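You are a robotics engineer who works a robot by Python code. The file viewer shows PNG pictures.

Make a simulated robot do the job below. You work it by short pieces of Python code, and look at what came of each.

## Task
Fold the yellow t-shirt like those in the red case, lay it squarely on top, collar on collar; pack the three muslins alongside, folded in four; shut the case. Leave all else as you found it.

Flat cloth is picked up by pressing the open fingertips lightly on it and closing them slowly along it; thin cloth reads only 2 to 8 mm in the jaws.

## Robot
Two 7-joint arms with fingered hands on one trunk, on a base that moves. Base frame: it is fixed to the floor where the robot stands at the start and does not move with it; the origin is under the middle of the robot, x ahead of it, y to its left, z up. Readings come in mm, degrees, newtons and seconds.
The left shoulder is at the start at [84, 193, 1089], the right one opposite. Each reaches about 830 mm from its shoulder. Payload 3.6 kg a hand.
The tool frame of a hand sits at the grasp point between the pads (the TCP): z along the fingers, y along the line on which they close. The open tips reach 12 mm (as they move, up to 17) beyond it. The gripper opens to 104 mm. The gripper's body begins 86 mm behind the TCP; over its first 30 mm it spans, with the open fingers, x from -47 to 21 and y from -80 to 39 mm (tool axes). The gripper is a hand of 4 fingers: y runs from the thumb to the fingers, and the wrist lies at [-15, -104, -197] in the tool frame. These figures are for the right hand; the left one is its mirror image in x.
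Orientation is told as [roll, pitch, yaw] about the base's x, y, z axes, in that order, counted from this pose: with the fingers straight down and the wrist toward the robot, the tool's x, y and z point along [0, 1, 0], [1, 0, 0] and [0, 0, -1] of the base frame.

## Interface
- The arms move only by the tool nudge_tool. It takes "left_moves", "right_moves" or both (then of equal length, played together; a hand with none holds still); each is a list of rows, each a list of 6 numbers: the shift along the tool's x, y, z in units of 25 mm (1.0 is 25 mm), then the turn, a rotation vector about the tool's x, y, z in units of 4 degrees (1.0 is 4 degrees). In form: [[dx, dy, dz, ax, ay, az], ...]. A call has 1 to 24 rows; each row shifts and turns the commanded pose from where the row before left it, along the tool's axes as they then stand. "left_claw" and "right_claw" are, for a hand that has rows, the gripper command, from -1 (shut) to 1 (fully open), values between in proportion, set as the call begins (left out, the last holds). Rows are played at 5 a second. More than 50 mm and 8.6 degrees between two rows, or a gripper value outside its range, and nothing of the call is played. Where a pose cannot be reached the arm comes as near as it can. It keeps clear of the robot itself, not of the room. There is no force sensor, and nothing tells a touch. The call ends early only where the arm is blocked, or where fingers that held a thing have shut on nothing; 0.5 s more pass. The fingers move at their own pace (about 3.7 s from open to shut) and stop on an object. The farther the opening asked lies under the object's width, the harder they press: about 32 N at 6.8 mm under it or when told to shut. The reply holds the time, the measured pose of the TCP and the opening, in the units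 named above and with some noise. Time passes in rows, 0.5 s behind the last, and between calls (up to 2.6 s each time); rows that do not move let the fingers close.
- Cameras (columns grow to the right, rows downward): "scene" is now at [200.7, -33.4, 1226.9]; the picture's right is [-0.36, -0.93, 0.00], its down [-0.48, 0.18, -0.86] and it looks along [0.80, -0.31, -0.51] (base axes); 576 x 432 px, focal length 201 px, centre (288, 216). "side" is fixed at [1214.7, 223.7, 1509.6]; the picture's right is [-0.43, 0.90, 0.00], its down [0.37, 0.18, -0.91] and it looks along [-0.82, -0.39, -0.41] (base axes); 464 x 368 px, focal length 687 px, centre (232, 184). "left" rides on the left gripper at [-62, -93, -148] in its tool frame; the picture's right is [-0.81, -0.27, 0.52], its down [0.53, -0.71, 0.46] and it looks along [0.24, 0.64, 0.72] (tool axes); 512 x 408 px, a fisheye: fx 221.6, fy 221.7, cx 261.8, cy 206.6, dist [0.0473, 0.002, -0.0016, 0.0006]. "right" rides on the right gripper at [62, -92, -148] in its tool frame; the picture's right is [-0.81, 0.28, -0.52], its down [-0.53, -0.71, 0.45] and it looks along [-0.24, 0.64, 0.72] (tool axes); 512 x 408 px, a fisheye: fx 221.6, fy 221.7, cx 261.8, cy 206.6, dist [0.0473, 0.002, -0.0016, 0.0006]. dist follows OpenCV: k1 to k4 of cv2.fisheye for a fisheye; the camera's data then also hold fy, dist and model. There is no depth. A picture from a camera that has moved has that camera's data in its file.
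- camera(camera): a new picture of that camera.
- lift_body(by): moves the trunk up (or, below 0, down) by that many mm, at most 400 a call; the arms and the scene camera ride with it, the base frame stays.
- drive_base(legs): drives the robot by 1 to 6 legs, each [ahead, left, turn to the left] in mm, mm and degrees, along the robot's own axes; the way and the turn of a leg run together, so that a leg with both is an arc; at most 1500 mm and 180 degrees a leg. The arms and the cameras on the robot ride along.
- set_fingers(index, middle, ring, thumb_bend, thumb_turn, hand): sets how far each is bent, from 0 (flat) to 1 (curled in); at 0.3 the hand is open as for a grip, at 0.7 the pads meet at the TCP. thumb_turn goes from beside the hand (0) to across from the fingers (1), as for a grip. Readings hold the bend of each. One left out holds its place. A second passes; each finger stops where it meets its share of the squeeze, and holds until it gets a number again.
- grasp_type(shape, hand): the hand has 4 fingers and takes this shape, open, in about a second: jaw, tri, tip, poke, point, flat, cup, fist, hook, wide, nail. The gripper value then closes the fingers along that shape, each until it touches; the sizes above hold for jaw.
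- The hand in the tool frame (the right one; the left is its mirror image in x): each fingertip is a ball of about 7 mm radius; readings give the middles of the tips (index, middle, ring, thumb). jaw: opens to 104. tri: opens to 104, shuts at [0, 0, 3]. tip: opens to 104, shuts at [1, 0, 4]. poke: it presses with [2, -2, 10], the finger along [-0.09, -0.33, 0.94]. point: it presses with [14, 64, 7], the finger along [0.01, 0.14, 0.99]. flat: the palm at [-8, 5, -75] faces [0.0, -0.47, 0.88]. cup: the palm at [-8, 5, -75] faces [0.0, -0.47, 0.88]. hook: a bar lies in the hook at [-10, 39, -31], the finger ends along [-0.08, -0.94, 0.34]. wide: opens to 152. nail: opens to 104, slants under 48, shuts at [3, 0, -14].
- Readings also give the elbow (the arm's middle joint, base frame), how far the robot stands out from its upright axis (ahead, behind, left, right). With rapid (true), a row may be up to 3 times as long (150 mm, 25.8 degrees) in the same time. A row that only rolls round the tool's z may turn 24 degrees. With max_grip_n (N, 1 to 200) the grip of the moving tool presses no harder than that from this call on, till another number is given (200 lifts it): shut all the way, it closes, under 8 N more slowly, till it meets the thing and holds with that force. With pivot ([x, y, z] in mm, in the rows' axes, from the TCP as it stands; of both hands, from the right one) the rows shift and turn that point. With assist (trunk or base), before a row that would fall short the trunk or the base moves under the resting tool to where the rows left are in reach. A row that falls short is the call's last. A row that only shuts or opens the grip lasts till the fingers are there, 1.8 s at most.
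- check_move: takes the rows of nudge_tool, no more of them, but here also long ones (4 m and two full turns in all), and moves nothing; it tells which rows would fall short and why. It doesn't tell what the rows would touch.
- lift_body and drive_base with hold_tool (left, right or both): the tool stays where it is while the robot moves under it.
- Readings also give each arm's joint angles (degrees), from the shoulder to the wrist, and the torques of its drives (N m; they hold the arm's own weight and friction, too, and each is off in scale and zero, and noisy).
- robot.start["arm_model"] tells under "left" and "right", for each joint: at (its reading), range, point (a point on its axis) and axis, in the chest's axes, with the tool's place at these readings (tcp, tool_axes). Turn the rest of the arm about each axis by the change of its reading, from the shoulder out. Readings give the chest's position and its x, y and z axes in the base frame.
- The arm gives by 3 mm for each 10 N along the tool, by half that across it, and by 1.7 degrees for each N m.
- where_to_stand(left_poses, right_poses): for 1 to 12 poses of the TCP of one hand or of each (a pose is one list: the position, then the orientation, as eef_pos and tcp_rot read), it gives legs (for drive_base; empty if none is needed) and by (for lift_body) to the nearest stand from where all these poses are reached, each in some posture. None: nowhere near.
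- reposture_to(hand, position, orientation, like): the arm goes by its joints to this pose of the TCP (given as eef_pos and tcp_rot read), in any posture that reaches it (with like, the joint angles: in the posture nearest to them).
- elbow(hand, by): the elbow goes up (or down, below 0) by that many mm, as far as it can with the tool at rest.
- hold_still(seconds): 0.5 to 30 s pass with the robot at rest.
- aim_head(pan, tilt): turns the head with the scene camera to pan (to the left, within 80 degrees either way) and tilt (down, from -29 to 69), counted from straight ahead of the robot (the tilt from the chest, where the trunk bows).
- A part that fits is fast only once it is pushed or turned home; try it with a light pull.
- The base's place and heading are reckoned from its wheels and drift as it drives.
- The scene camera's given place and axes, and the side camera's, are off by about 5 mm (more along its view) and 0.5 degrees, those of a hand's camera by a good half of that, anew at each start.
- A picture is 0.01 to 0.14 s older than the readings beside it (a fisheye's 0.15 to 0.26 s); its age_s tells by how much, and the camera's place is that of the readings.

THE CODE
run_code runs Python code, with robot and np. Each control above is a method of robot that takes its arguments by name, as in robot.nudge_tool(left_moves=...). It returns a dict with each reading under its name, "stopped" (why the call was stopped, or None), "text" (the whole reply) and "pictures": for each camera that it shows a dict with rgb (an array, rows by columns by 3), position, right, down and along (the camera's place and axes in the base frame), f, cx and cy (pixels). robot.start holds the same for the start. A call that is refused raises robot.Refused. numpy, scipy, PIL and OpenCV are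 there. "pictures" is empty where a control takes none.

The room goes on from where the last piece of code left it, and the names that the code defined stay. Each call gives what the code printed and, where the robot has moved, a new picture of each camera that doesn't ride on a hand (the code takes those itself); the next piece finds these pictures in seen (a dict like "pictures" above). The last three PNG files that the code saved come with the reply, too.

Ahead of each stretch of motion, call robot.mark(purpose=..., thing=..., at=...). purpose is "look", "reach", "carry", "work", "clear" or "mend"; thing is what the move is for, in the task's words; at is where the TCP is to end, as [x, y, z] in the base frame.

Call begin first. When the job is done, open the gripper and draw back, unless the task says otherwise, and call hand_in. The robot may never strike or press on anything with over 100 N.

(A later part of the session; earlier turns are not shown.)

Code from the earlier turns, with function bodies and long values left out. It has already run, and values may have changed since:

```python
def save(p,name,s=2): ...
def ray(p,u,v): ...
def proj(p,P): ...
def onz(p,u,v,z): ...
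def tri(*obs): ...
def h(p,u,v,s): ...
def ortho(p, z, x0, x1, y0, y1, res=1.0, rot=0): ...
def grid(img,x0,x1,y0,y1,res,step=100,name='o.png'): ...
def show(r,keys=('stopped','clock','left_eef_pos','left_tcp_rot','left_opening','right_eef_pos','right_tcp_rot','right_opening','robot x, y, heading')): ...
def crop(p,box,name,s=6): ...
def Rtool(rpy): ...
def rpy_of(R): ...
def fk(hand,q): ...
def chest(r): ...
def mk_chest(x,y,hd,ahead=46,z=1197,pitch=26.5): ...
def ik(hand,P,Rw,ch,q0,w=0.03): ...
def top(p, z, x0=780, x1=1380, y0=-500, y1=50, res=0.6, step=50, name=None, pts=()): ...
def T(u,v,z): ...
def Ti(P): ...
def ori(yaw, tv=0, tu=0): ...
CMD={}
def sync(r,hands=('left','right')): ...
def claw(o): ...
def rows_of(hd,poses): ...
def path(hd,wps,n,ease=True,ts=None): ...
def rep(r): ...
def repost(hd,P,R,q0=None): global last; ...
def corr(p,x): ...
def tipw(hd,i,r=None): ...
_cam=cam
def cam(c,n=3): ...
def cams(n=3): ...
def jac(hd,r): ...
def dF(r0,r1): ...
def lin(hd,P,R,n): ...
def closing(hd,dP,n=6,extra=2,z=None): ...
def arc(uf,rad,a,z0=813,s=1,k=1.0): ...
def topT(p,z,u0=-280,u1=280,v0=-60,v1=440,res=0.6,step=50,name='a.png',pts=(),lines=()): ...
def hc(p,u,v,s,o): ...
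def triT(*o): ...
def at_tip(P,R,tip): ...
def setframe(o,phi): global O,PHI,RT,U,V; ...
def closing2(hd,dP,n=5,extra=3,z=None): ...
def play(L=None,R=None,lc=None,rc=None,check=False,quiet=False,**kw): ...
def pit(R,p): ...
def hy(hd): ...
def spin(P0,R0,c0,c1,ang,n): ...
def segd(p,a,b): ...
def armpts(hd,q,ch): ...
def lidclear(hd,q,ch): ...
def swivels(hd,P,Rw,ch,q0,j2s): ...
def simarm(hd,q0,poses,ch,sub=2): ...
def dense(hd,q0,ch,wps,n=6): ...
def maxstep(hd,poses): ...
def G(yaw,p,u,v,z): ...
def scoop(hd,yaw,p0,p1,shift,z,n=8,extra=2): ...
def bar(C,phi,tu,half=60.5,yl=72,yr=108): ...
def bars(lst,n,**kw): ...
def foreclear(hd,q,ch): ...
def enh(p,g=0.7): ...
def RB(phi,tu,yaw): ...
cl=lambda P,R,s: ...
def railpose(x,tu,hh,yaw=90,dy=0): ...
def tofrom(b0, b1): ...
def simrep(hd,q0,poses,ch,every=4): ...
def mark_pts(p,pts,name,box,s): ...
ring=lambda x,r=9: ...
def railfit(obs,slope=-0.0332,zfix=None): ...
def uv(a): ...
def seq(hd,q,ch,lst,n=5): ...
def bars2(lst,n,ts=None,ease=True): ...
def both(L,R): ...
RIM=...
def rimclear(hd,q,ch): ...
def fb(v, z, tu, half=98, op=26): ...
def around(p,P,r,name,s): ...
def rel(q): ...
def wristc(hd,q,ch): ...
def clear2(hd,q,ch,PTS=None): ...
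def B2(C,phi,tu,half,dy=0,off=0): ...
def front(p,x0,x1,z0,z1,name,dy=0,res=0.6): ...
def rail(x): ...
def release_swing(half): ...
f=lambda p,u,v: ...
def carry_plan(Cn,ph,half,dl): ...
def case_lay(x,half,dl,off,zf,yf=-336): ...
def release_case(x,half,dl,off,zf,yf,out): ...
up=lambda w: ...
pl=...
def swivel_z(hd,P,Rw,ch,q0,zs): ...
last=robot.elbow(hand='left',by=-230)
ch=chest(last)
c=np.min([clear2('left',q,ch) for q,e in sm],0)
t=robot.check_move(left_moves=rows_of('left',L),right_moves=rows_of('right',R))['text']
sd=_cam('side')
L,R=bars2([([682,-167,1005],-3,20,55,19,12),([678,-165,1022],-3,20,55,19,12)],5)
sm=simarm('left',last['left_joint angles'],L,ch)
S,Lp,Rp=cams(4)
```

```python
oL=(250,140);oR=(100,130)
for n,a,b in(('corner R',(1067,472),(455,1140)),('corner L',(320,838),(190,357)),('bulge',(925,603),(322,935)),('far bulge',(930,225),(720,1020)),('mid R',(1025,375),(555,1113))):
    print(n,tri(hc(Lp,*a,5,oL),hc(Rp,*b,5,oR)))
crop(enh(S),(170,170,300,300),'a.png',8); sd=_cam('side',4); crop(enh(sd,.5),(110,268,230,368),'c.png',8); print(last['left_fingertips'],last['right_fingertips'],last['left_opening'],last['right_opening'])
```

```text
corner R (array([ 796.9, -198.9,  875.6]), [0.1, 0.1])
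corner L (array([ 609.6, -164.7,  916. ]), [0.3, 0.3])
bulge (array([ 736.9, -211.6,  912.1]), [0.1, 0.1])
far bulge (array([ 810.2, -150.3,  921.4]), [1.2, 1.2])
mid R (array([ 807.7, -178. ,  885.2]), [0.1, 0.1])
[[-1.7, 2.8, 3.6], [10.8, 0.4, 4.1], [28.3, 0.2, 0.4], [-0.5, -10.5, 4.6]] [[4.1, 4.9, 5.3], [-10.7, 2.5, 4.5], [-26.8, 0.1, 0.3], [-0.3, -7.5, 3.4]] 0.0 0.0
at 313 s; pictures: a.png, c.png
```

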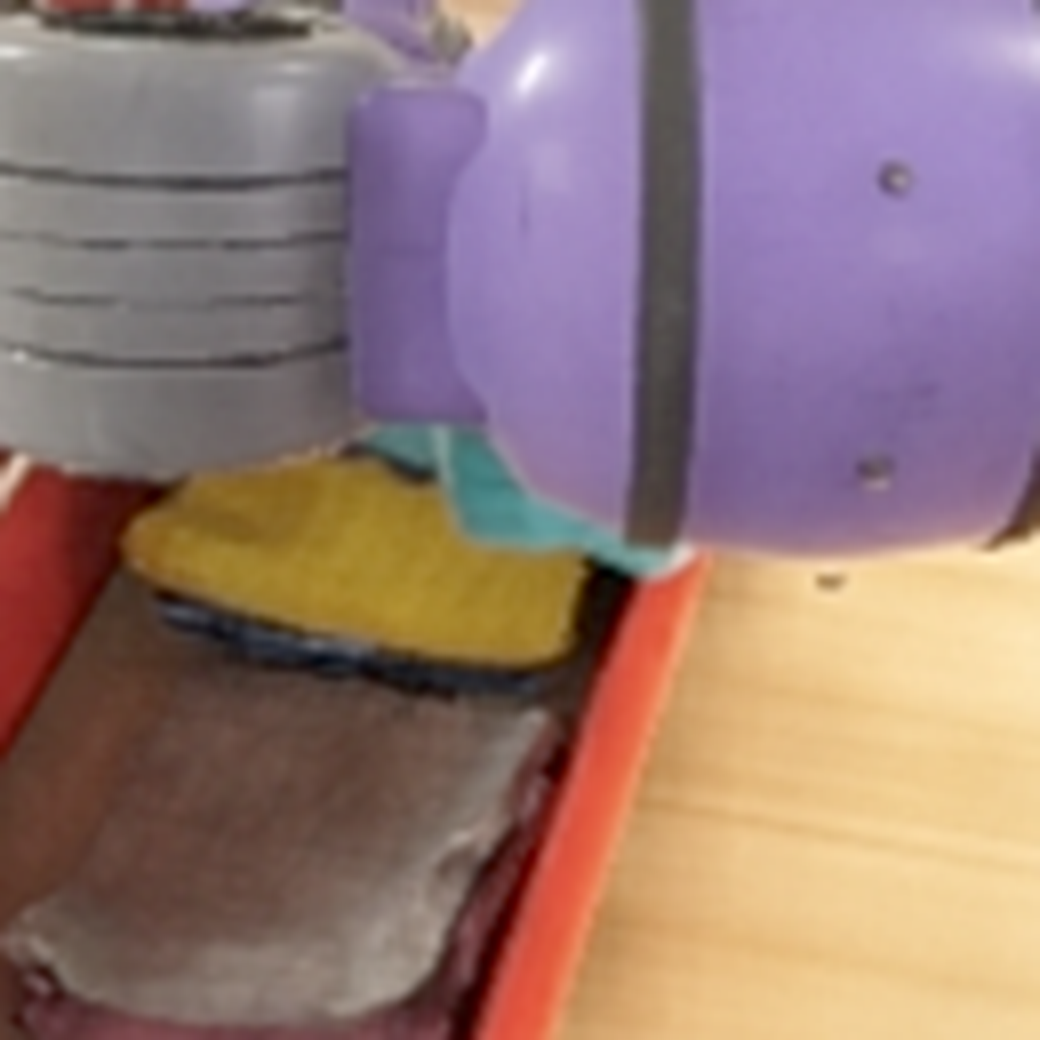

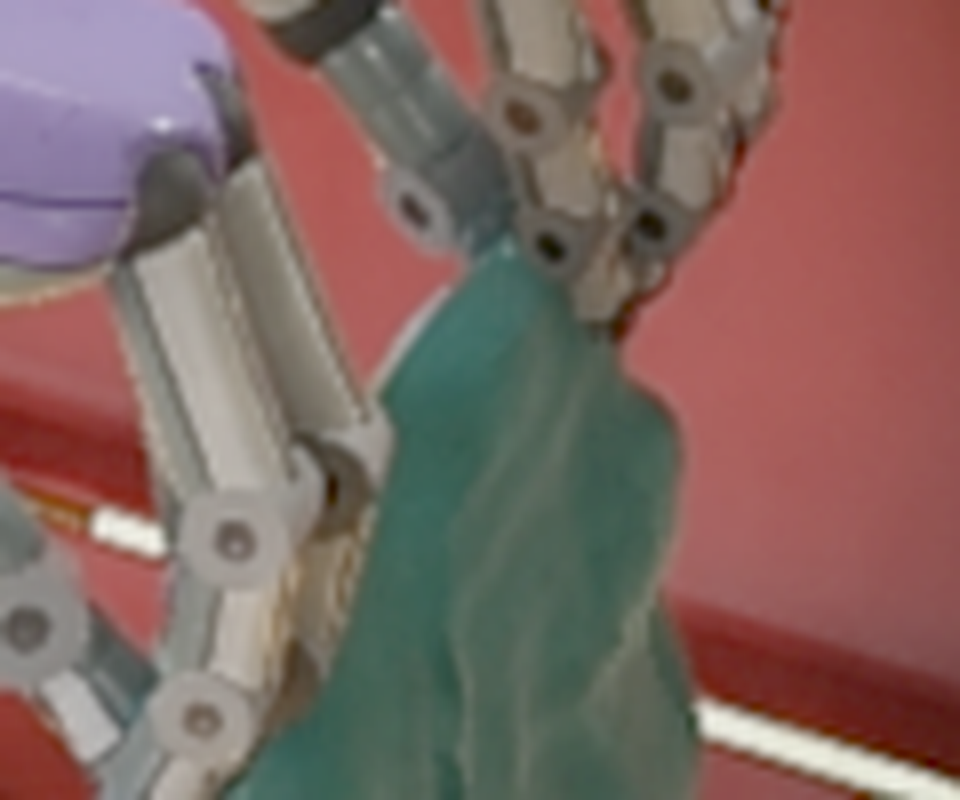

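```python
L,R=bars2([([700,-160,1062],-3,26,55,19,11),([800,-145,1080],-3,34,55,19,6),([960,-130,1060],-3,34,55,19,0),([1040,-130,1030],-3,30,55,19,0)],15); both(L,R)
sm=simarm('left',last['left_joint angles'],L,ch); c=np.min([clear2('left',q,ch) for q,e in sm],0); print(c,max(q[3] for q,e in sm))
t=robot.check_move(left_moves=rows_of('left',L),right_moves=rows_of('right',R))['text']; print(t[:300])
if c[1]>76 and t.startswith('every'):
    robot.mark(purpose='mend',thing='teal muslin',at=[1095,-133,1030])
    play(L,R)
    S,Lp,Rp=cams(4); save(enh(Lp),'l.png',2); save(enh(Rp),'r.png',2); save(S,'s.png',2)
```

```text
steps [34.2  2.9] [34.2  2.9] cam 53.0
left maxerr 0.0 fore 85 lid 85 q [ 37.   2. -45. 121. -11. -74.  16.] el [ 758. -461.  979.] j4min 121
right maxerr 0.0 fore 312 lid 232 q [ 77.  70. -87. 143.  -3. -72.  79.] el [1412. -379. 1201.] j4min 104
[145  86 110] 136.72080001202673
every row is in reach
left fingertips at the last pose, as now bent (base frame): [[987.0, -122.0, 1027.0], [974.0, -120.0, 1027.0], [958.0, -116.0, 1034.0], [982.0, -132.0, 1021.0]]
right fingertips at the last pose, as now bent (base frame): [[1091.0, -126.0, 1026.0], [1106.0, -125.0, 1029.0], [11
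t=316.3 stopped=None
 left uvz=[ 984.  -125.7 1029.5] err=[-1.1  1.4 -0.5] ang=0.4 open=0.0 q=[44.4, 8.1, -52.0, 121.2, -9.4, -75.4, 26.0] el=[ 722. -434.  996.]
   tips=[[-1.7, 2.8, 3.6], [11.0, -1.4, 3.7], [28.3, 0.2, 0.4], [-0.5, -10.5, 4.6]] tq=[9.59, -2.3, 4.33, 4.65, -1.26, 0.34, 0.07]
 right uvz=[1094.8 -132.4 1030. ] err=[-0.1  0.5  0. ] ang=0.3 open=0.0 q=[77.7, 70.4, -87.4, 143.1, -3.3, -71.4, 79.1] el=[1412. -379. 1202.]
   tips=[[4.1, 4.9, 5.3], [-10.7, 2.5, 4.5], [-26.8, 0.1, 0.3], [-0.3, -7.5, 3.4]] tq=[7.29, 3.52, 6.17, 2.06, -1.12, -0.52, -0.2] 
 chest [959.1, -579.5, 1271.9] [963.4, -600.2, 97.9]
at 317 s; pictures: scene, side, l.png, r.png, s.png
```

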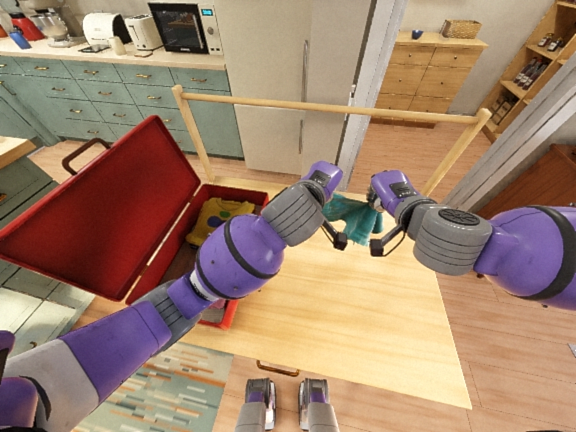

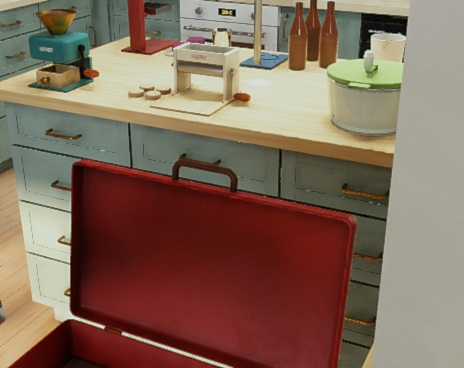

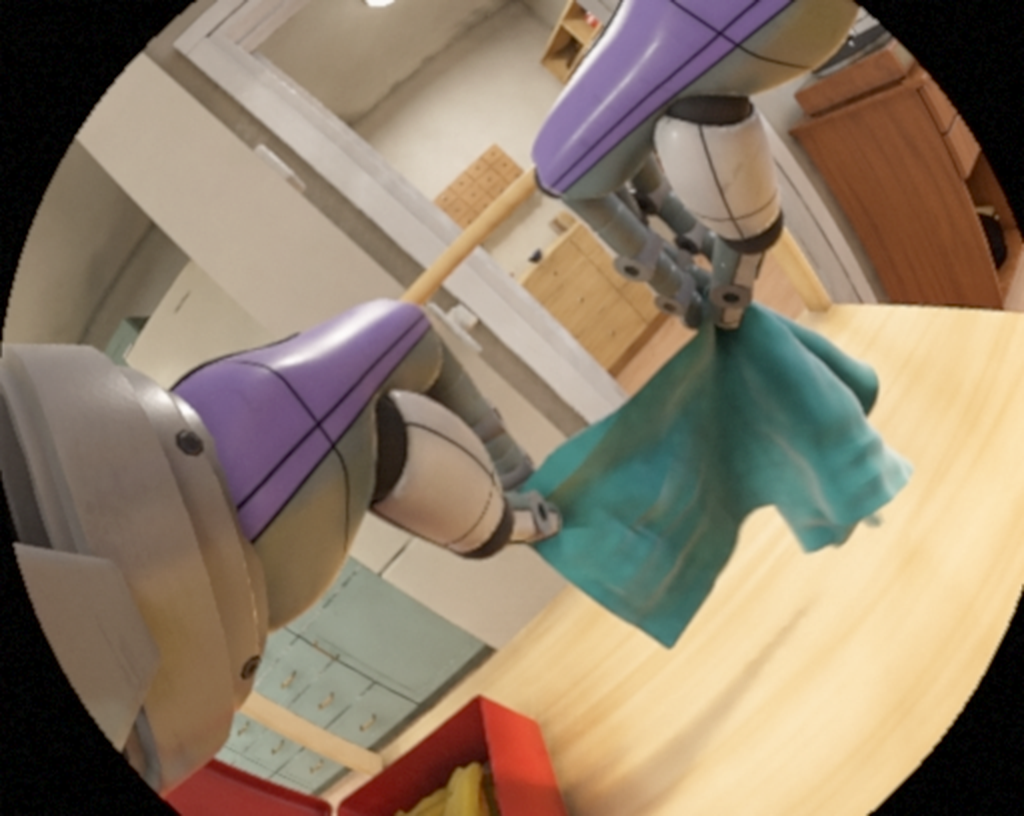

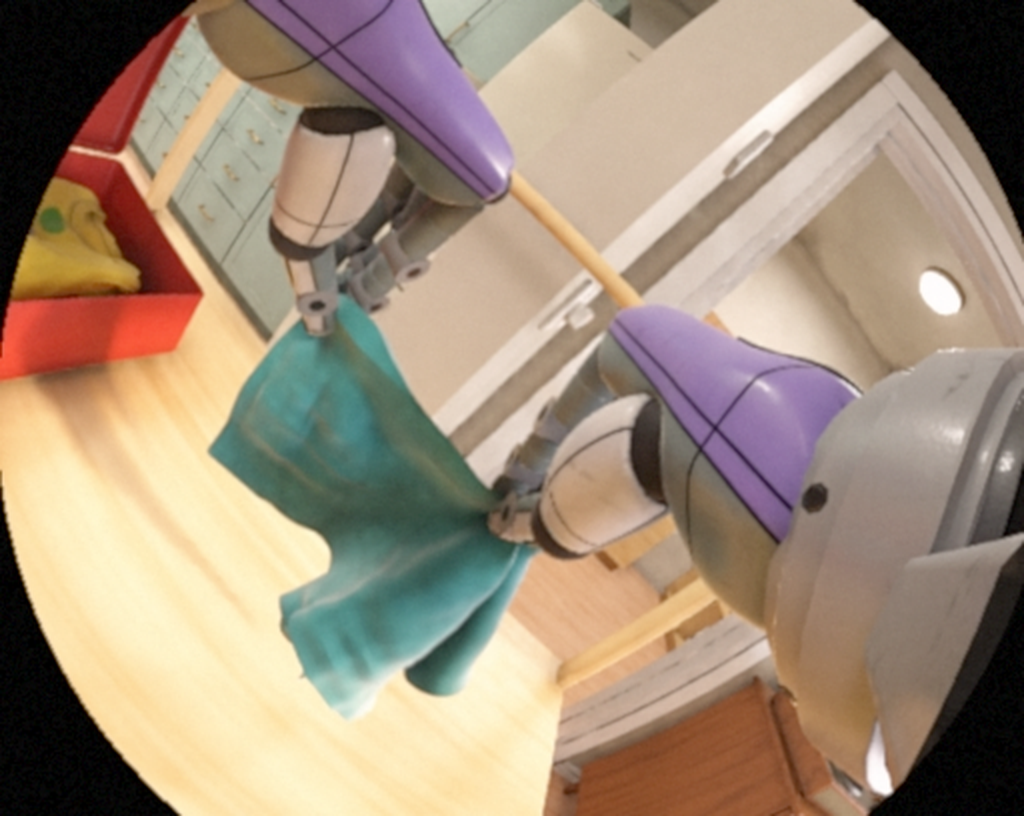

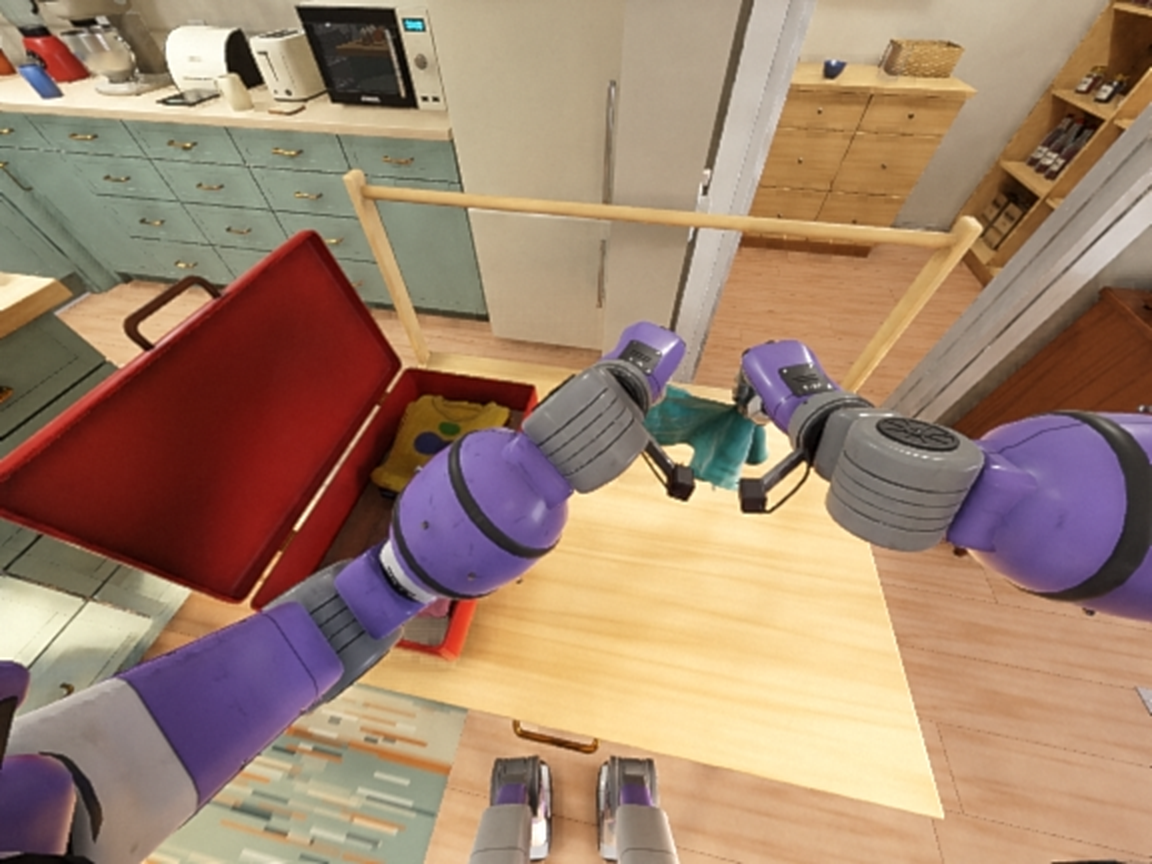

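```python
for n,a,b in(('near corner L',(669,648),(207,451)),('low',(878,520),(302,675)),('R tip',(912,470),(348,718)),('fold',(806,552),(280,598))): print(n,tri(h(Lp,*a,2),h(Rp,*b,2)))
a0=40; e=uv(a0); Cs=np.array([1128,-92,0.])
lst=[(Cs+[-35,-8,1020],18,30,55,19),(Cs+[0,0,990],a0,28,55,19),(Cs-e*40+[0,0,962],a0,26,55,19),(Cs-e*110+[0,0,925],a0,24,55,19),(Cs-e*185+[0,0,872],a0,21,55,19),(Cs-e*250+[0,0,826],a0,18,55,19)]
L,R=bars2(lst,24); both(L,R); print(L[-1][0],R[-1][0])
sm=simarm('left',last['left_joint angles'],L,ch); print(np.min([clear2('left',q,ch,RIM) for q,e_ in sm],0))
print(robot.check_move(left_moves=rows_of('left',L),right_moves=rows_of('right',R))['text'][:400])
```

```text
near corner L (array([ 967.5, -132.1,  910.9]), [0.5, 0.4])
low (array([1089.8, -166.9,  883.2]), [0.1, 0.1])
R tip (array([1121.6, -171.6,  888.1]), [0.1, 0.1])
fold (array([1053.6, -145.3,  890.8]), [0.1, 0.1])
steps [23.1  8.4] [23.4  8.4] cam 51.0
left maxerr 0.2 fore 173 lid 173 q [  38.   20.  -87.  115.  -32. -107.   88.] el [ 670. -492.  983.] j4min 75
right maxerr 0.2 fore 588 lid 448 q [ 53.  55. -85. 116.  -4. -26.  51.] el [1365. -379. 1102.] j4min 99
[ 894.4 -288.1  826. ] [ 978.6 -217.3  826. ]
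[118 118 117]
every row is in reach
left fingertips at the last pose, as now bent (base frame): [[894.0, -283.0, 822.0], [883.0, -291.0, 822.0], [868.0, -297.0, 828.0], [897.0, -295.0, 819.0]]
right fingertips at the last pose, as now bent (base frame): [[972.0, -216.0, 822.0], [982.0, -205.0, 823.0], [993.0, -194.0, 828.0], [986.0, -219.0, 820.0]]
at 318 s; pictures: scene, side
```

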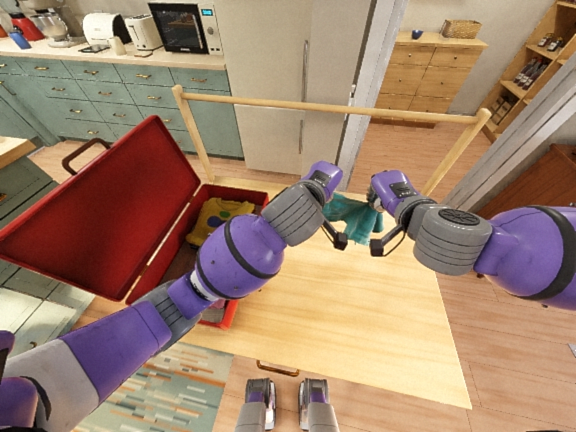

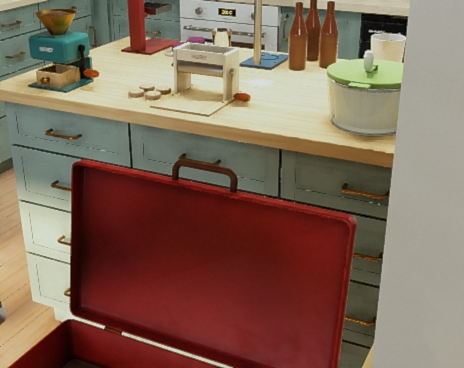

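```python
Cs=np.array([1135,-88,0.])
lst=[(Cs+[-38,-10,1015],18,30,55,19),(Cs+[0,0,980],a0,28,55,19),(Cs-e*45+[0,0,948],a0,26,55,19),(Cs-e*115+[0,0,912],a0,24,55,19),(Cs-e*185+[0,0,866],a0,21,55,19),(Cs-e*245+[0,0,826],a0,18,55,19)]
L,R=bars2(lst,24,ts=np.array([.17,.33,.46,.64,.83,1.])); both(L,R)
robot.mark(purpose='mend',thing='teal muslin',at=list(map(float,R[-1][0].round())))
play(L,R)
S,Lp,Rp=cams(4); save(enh(Lp),'l.png',2); save(enh(Rp),'r.png',2); top(S,805,800,1300,-420,50,0.55,step=20,name='a.png')
```

```text
steps [25.8  6.5] [26.5  6.5] cam 51.0
left maxerr 41.5 fore 172 lid 172 q [  42.   18.  -90.  113.  -28. -109.   91.] el [ 679. -469.  990.] j4min 72
right maxerr 0.2 fore 600 lid 458 q [ 50.  56. -81. 116.   0. -24.  45.] el [1371. -388. 1102.] j4min 96
t=324.0 stopped=None
 left uvz=[ 905.  -278.9  825.5] err=[-0.2  1.9 -0.5] ang=0.4 open=0.0 q=[29.6, 16.5, -77.0, 112.4, -39.3, -101.3, 79.7] el=[ 694. -525.  968.]
   tips=[[-2.0, 4.1, 4.7], [10.5, -2.1, 3.9], [28.3, 0.2, 0.4], [-2.0, -9.8, 4.0]] tq=[4.36, -2.42, 1.84, 5.28, -0.9, -0.32, 0.16]
 right uvz=[ 989.9 -209.   825.6] err=[ 0.4  1.1 -0.4] ang=0.4 open=0.0 q=[44.8, 55.1, -74.2, 115.2, 5.5, -23.6, 37.9] el=[1370. -400. 1091.]
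   tips=[[4.1, 4.9, 5.3], [-10.7, 2.5, 4.5], [-26.8, 0.1, 0.3], [-0.3, -7.0, 2.7]] tq=[7.59, 4.27, 6.05, 4.8, -0.37, 0.45, -0.15] 
 chest [958.9, -579.7, 1272.1] [963.4, -600.2, 97.9]
at 324 s; pictures: scene, side, l.png, r.png, a.png
```

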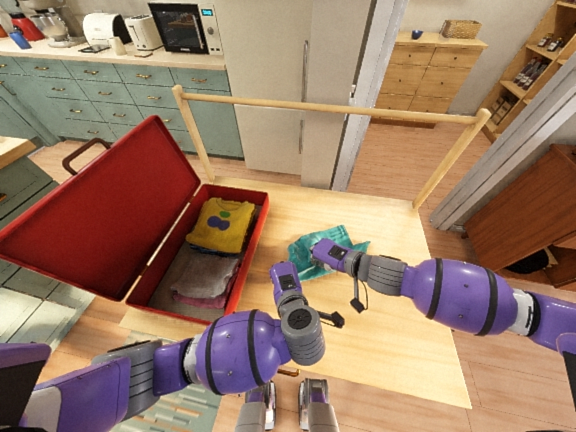

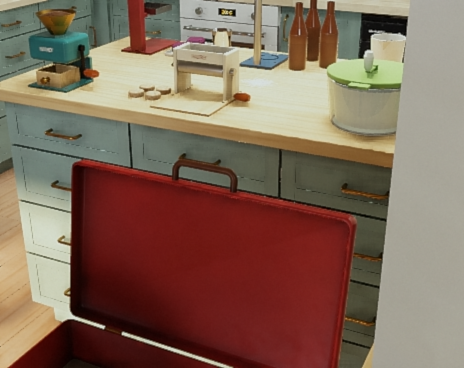

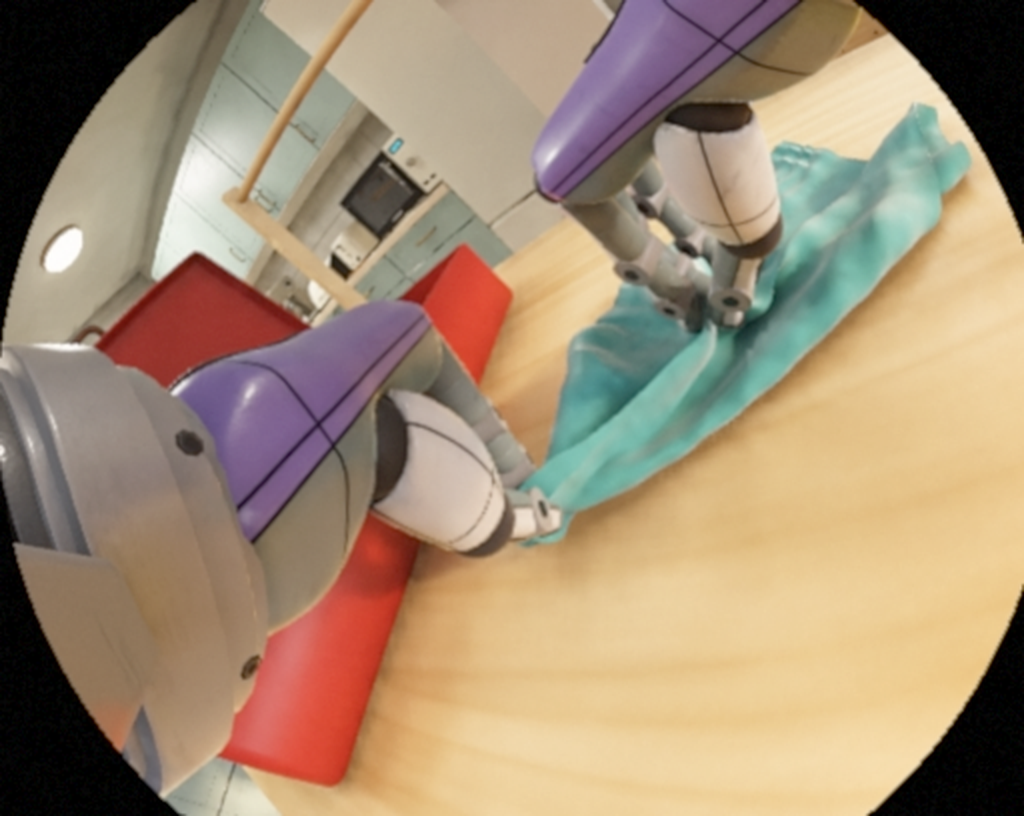

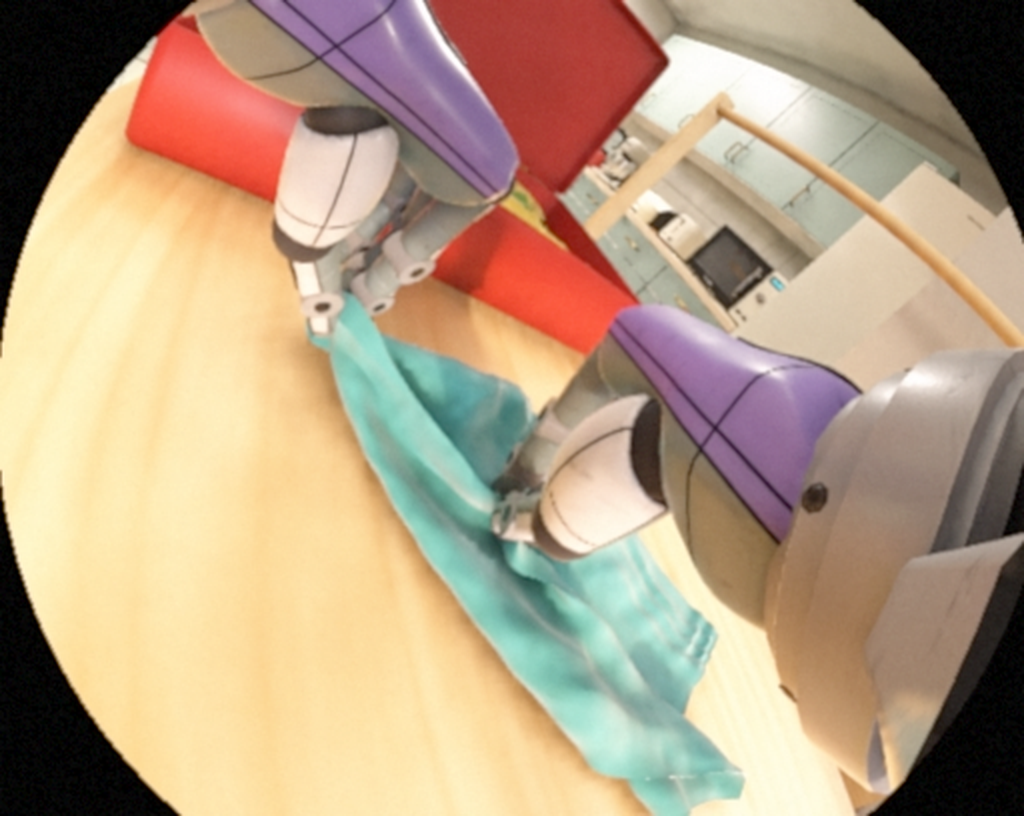

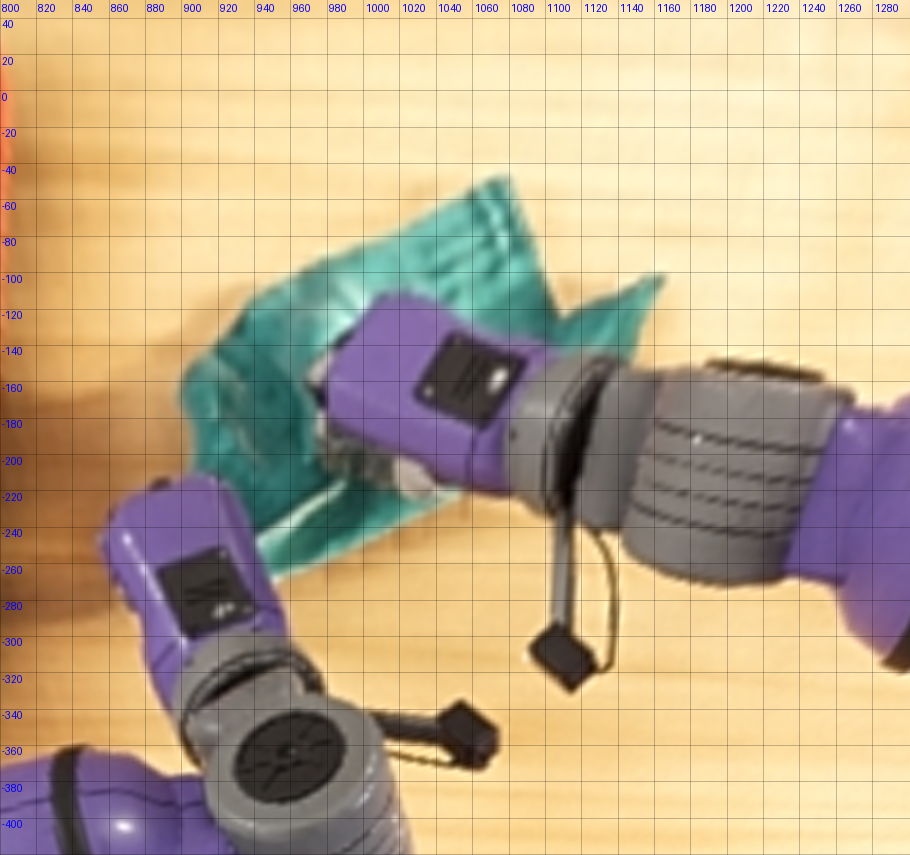

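```python
setframe((0,0),0)
L=[CMD['left']]*3+path('left',[(CMD['left'][0]+[0,0,35],CMD['left'][1]),([930,-220,905],RB(0,10,80)),([985,-130,915],RB(-45,14,85))],15)
R=[CMD['right']]*3+path('right',[(CMD['right'][0]+[0,0,35],CMD['right'][1]),([1070,-205,905],RB(0,8,115)),([1150,-200,915],RB(-25,10,100))],15)
both(L,R); t=robot.check_move(left_moves=rows_of('left',L),right_moves=rows_of('right',R))['text']; print(t[:200])
if t.startswith('every'):
    robot.mark(purpose='mend',thing='teal muslin',at=[1150,-200,915])
    play(L,R,lc=34,rc=34)
    S,Lp,Rp=cams(5); top(S,805,860,1220,-330,0,0.4,step=20,name='a.png');top(Lp,805,860,1220,-330,0,0.4,step=20,name='b.png');top(Rp,805,860,1220,-330,0,0.4,step=20,name='c.png')
```

```text
steps [22.1  6.5] [22.9  6.7] cam 53.0
left maxerr 0.0 fore 111 lid 111 q [ 67.  26. -74. 101.  41. -44.  16.] el [ 623. -378. 1082.] j4min 101
right maxerr 0.0 fore 600 lid 455 q [ 36.  62. -57. 139.   0. -92.  89.] el [1397. -427. 1111.] j4min 115
every row is in reach
left fingertips at the last pose, as now bent (base frame): [[989.0, -127.0, 911.0], [977.0, -121.0, 910.0], [966.0, -107.0, 915.0], [980.0, -135.0, 908.0]]
right fingertips at t
t=328.9 stopped=None
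 left uvz=[ 984.8 -128.3  913.8] err=[-0.2  1.7 -1.2] ang=0.4 open=35.6 q=[61.0, 23.8, -66.2, 100.8, 41.1, -47.8, 9.1] el=[ 635. -391. 1060.]
   tips=[[-6.0, 24.1, 4.0], [10.5, 23.8, 4.3], [28.0, 23.7, 0.9], [-0.1, -26.3, 2.7]] tq=[11.62, -0.71, 6.35, 4.84, -0.29, 0.94, 0.3]
 right uvz=[1150.6 -198.7  914.3] err=[ 0.6  1.3 -0.7] ang=0.4 open=35.3 q=[34.2, 61.1, -53.7, 138.8, 0.5, -91.4, 87.7] el=[1397. -430. 1107.]
   tips=[[5.6, 24.1, 4.6], [-11.0, 24.2, 3.2], [-28.0, 25.1, 0.6], [0.2, -25.9, 3.1]] tq=[6.35, 4.52, 5.37, 4.88, -1.0, 0.2, -0.1] 
 chest [959.0, -579.4, 1271.9] [963.4, -600.2, 97.9]
at 329 s; pictures: scene, side, a.png, b.png, c.png
```

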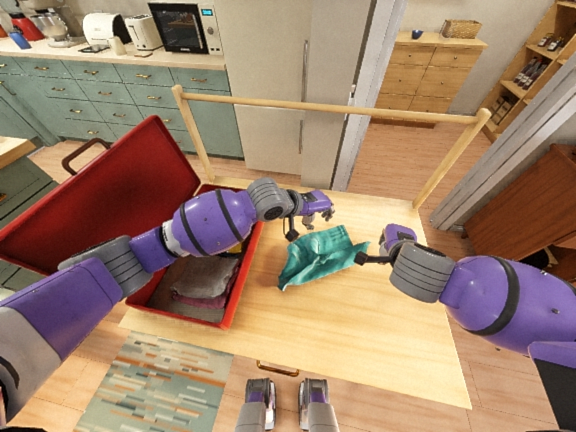

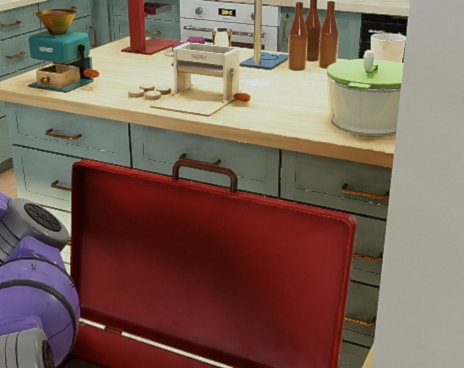

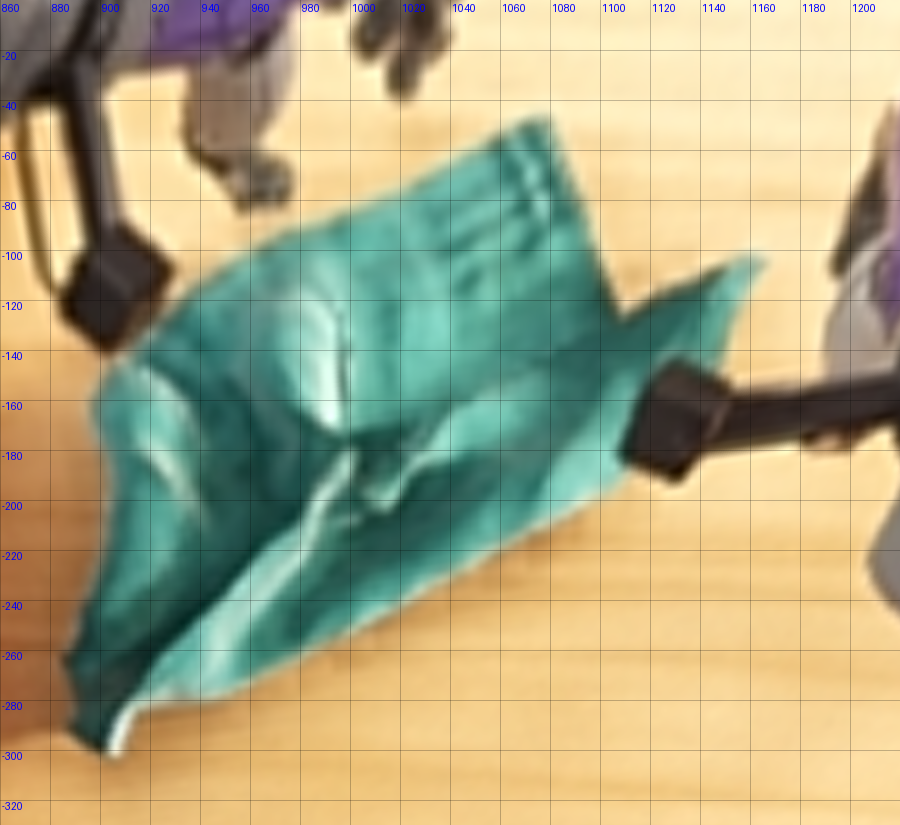

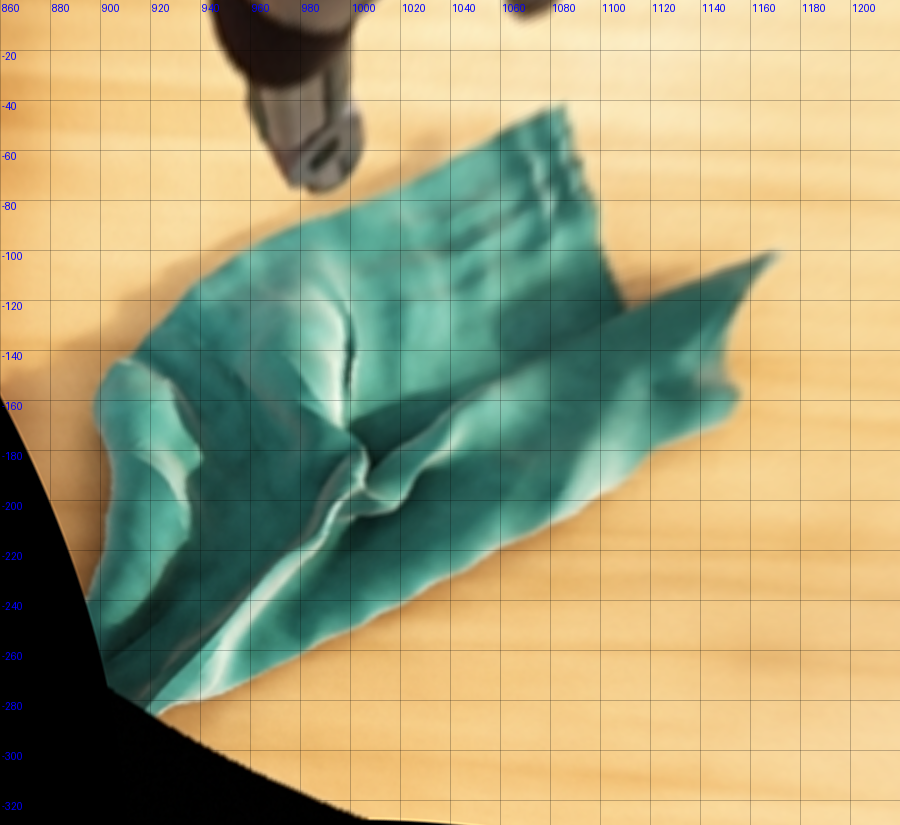

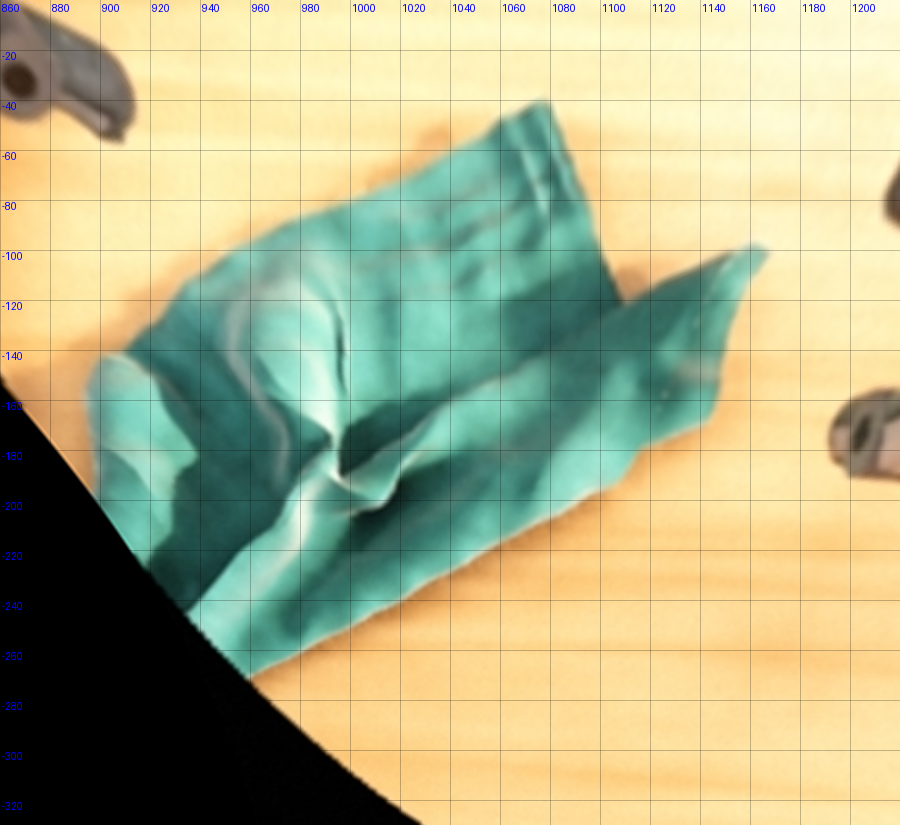

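```python
S,Lp,Rp=cams(10)
print(around(enh(Rp,.8),[1130,-130,808],62,'a.png',8),around(enh(Lp,.8),[1130,-130,808],45,'b.png',11),around(enh(S,.8),[1130,-130,808],30,'c.png',15))
print(Lp['position'],Rp['position'])
```

```text
(136, 171) (302, 147) (329, 216)
[ 930.7 -255.7 1033.3] [1057.6 -292.4 1044.9]
at 329 s; pictures: a.png, b.png, c.png
```

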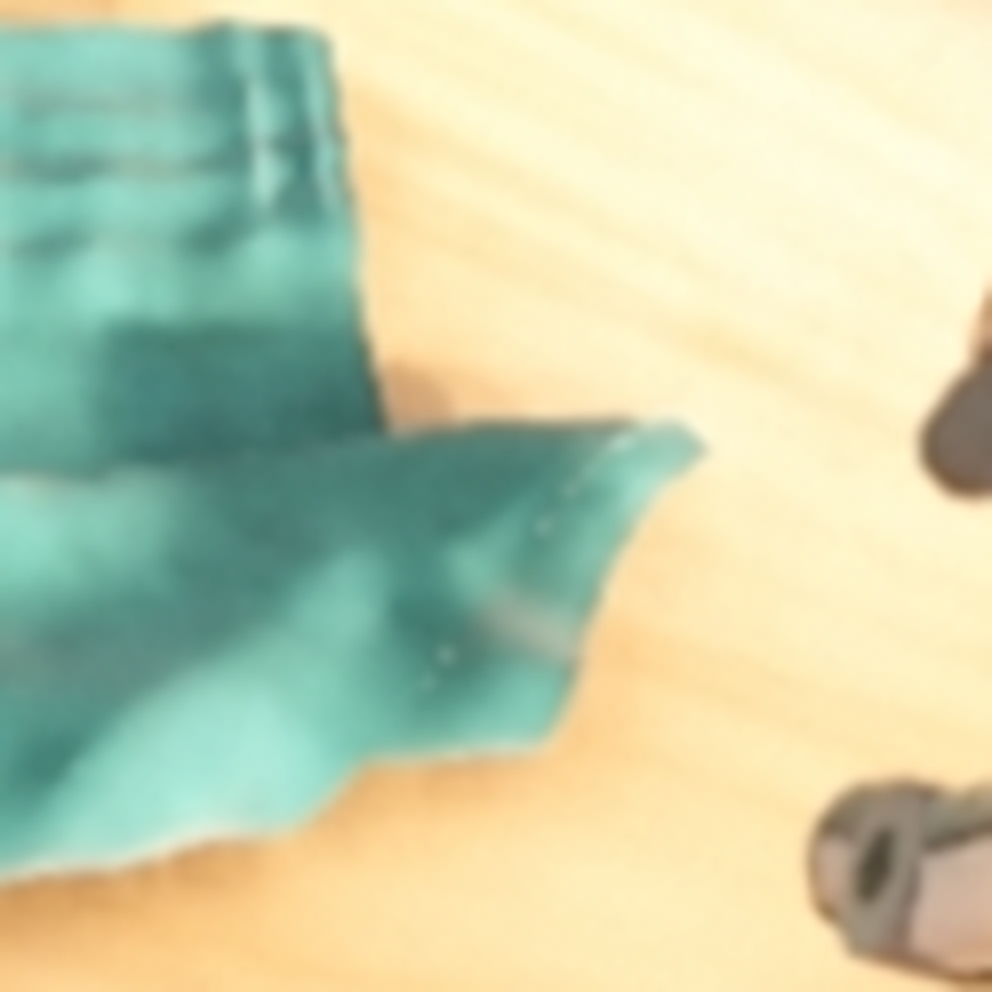

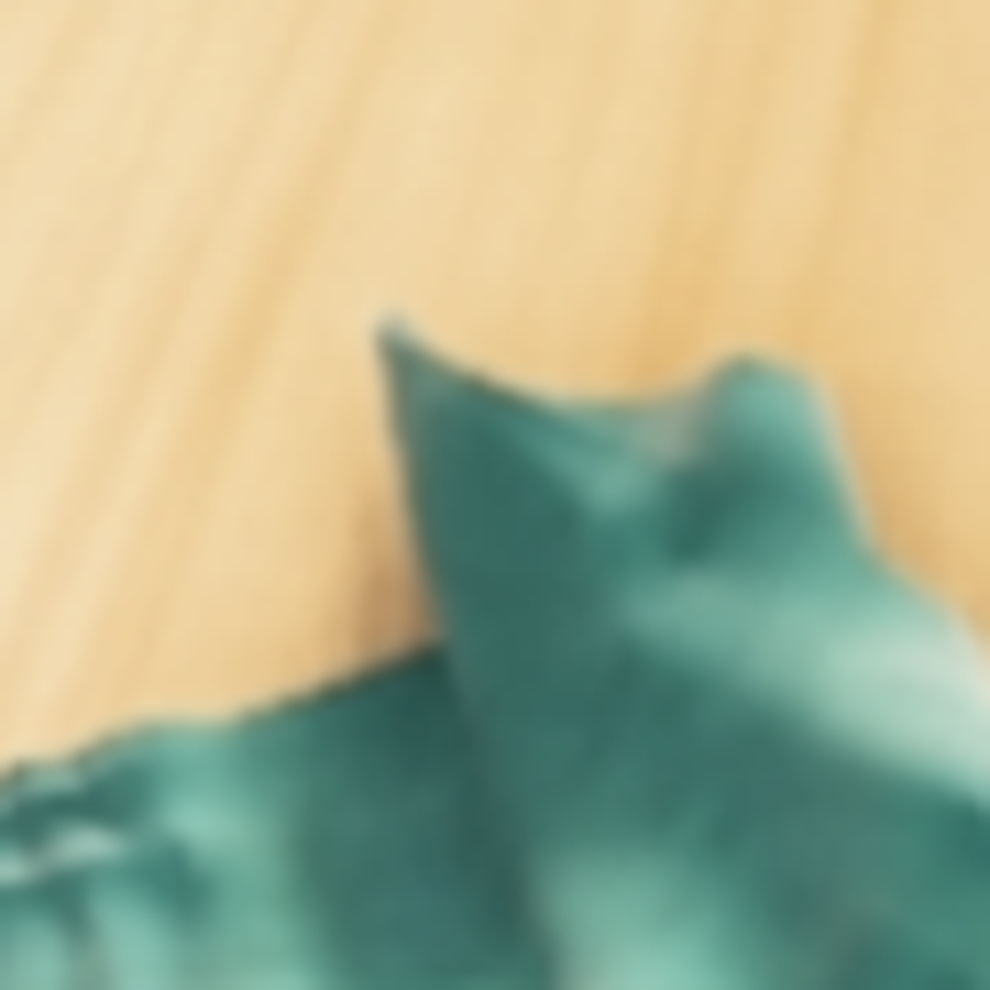

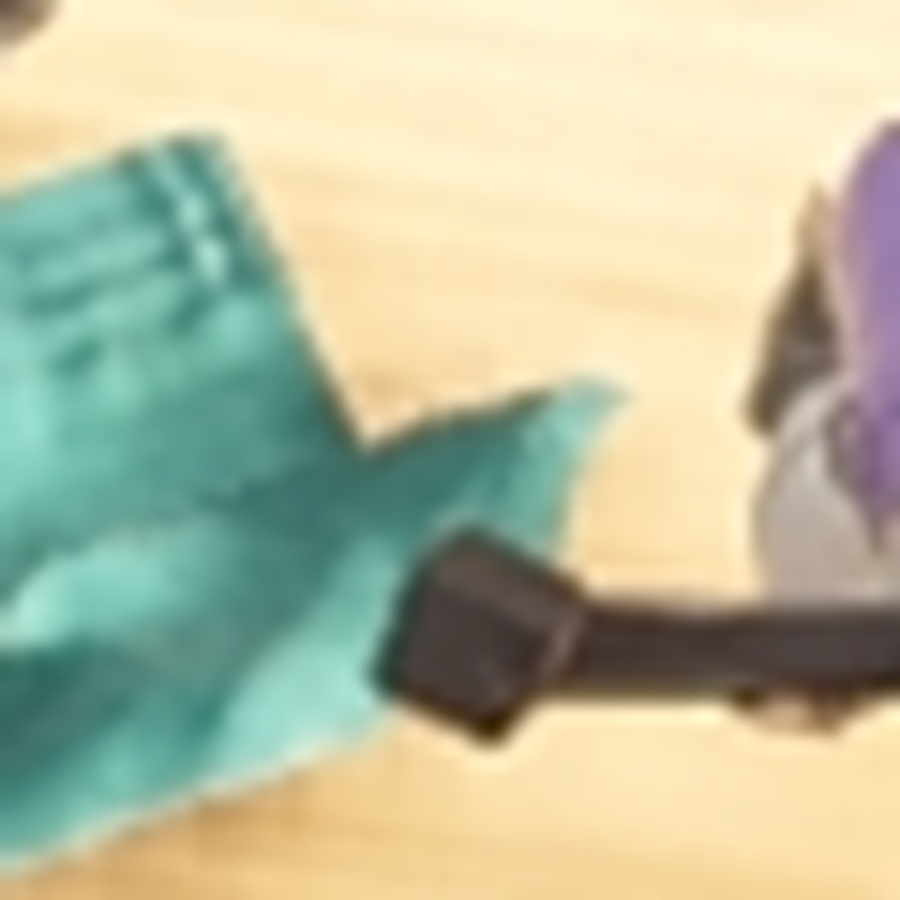

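```python
tipB=tri(hc(Rp,705,447,8,(136,171)),hc(Lp,392,320,11,(302,147)),hc(S,625,397,15,(329,216))); print(tipB)
print('ridge',tri(hc(Rp,385,435,8,(136,171)),hc(Lp,445,645,11,(302,147))), 'A',tri(hc(Rp,328,33,8,(136,171)),hc(S,213,132,15,(329,216))))
ch=chest(last)
for yaw in(15,30,45):
    q=simrep('left',last['left_joint angles'],dense('left',last['left_joint angles'],ch,[(np.array([1064,-70,811.]),ori(yaw))],6),ch)
for yaw in(42,55):
    q=simrep('right',last['right_joint angles'],dense('right',last['right_joint angles'],ch,[(np.array([1148,-117,811.]),ori(yaw))],6),ch)
```

```text
(array([1163.8, -107.6,  811.4]), [0.9, 0.4, 0.6])
ridge (array([1107.8, -125.9,  808.6]), [0.7, 0.7]) A (array([1076.6,  -54.7,  817.8]), [1.1, 0.5])
left maxerr 0.1 fore 150 lid 150 q [ 75. -15. -71.  24.  86. -48. -61.] el [ 838. -323. 1116.] j4min 24
left maxerr 0.2 fore 151 lid 151 q [ 71.  -7. -74.  43.  66. -43. -26.] el [ 798. -330. 1091.] j4min 43
left maxerr 0.0 fore 151 lid 151 q [ 67.  -6. -71.  52.  44. -44.   2.] el [ 790. -342. 1073.] j4min 52
right maxerr 0.0 fore 559 lid 559 q [ 41.  37. -49. 101.   5. -96.  99.] el [1298. -388. 1033.] j4min 101
right maxerr 0.0 fore 579 lid 579 q [ 40.  42. -51. 104.   7. -87.  92.] el [1322. -394. 1047.] j4min 104
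at 329 s; pictures: none, as the robot has not moved
```

```python
gR=(np.array([1150.5,-127.5,810.5]),ori(46))
R=path('right',[(np.array([1150,-138,860.]),ori(52,0,3)),(gR[0]+[0,0,14],gR[1]),gR],10)
robot.mark(purpose='mend',thing='teal muslin',at=[1150,-127,811])
play(None,R,rc=25)
Rp=cam('right',3); Lp=cam('left',3); around(enh(Rp,.8),gR[0],70,'a.png',7); around(enh(Lp,.8),gR[0],50,'b.png',9)
```

```text
t=331.4 stopped=None
 left uvz=[ 984.3 -129.2  913.8] err=[-0.7  0.8 -1.2] ang=0.3 open=35.6 q=[60.8, 23.8, -66.2, 100.7, 41.0, -47.7, 9.2] el=[ 635. -391. 1061.]
   tips=[[-6.0, 24.1, 4.0], [10.5, 23.8, 4.3], [28.0, 23.7, 0.9], [-0.1, -26.3, 2.7]] tq=[11.75, -1.4, 5.88, 4.46, -0.25, 0.95, 0.26]
 right uvz=[1149.7 -126.3  813.1] err=[-0.8  1.2  2.6] ang=0.3 open=23.8 q=[40.1, 40.2, -50.5, 104.0, 6.4, -93.6, 98.4] el=[1313. -393. 1041.]
   tips=[[5.5, 19.8, 3.8], [-10.7, 20.4, 4.7], [-28.5, 20.8, 0.8], [-1.1, -19.7, 3.2]] tq=[6.49, 3.04, 4.06, 3.37, -0.14, 0.11, -0.12] 
 chest [958.6, -580.6, 1272.5] [963.4, -600.2, 97.9]
at 331 s; pictures: scene, side, a.png, b.png
```

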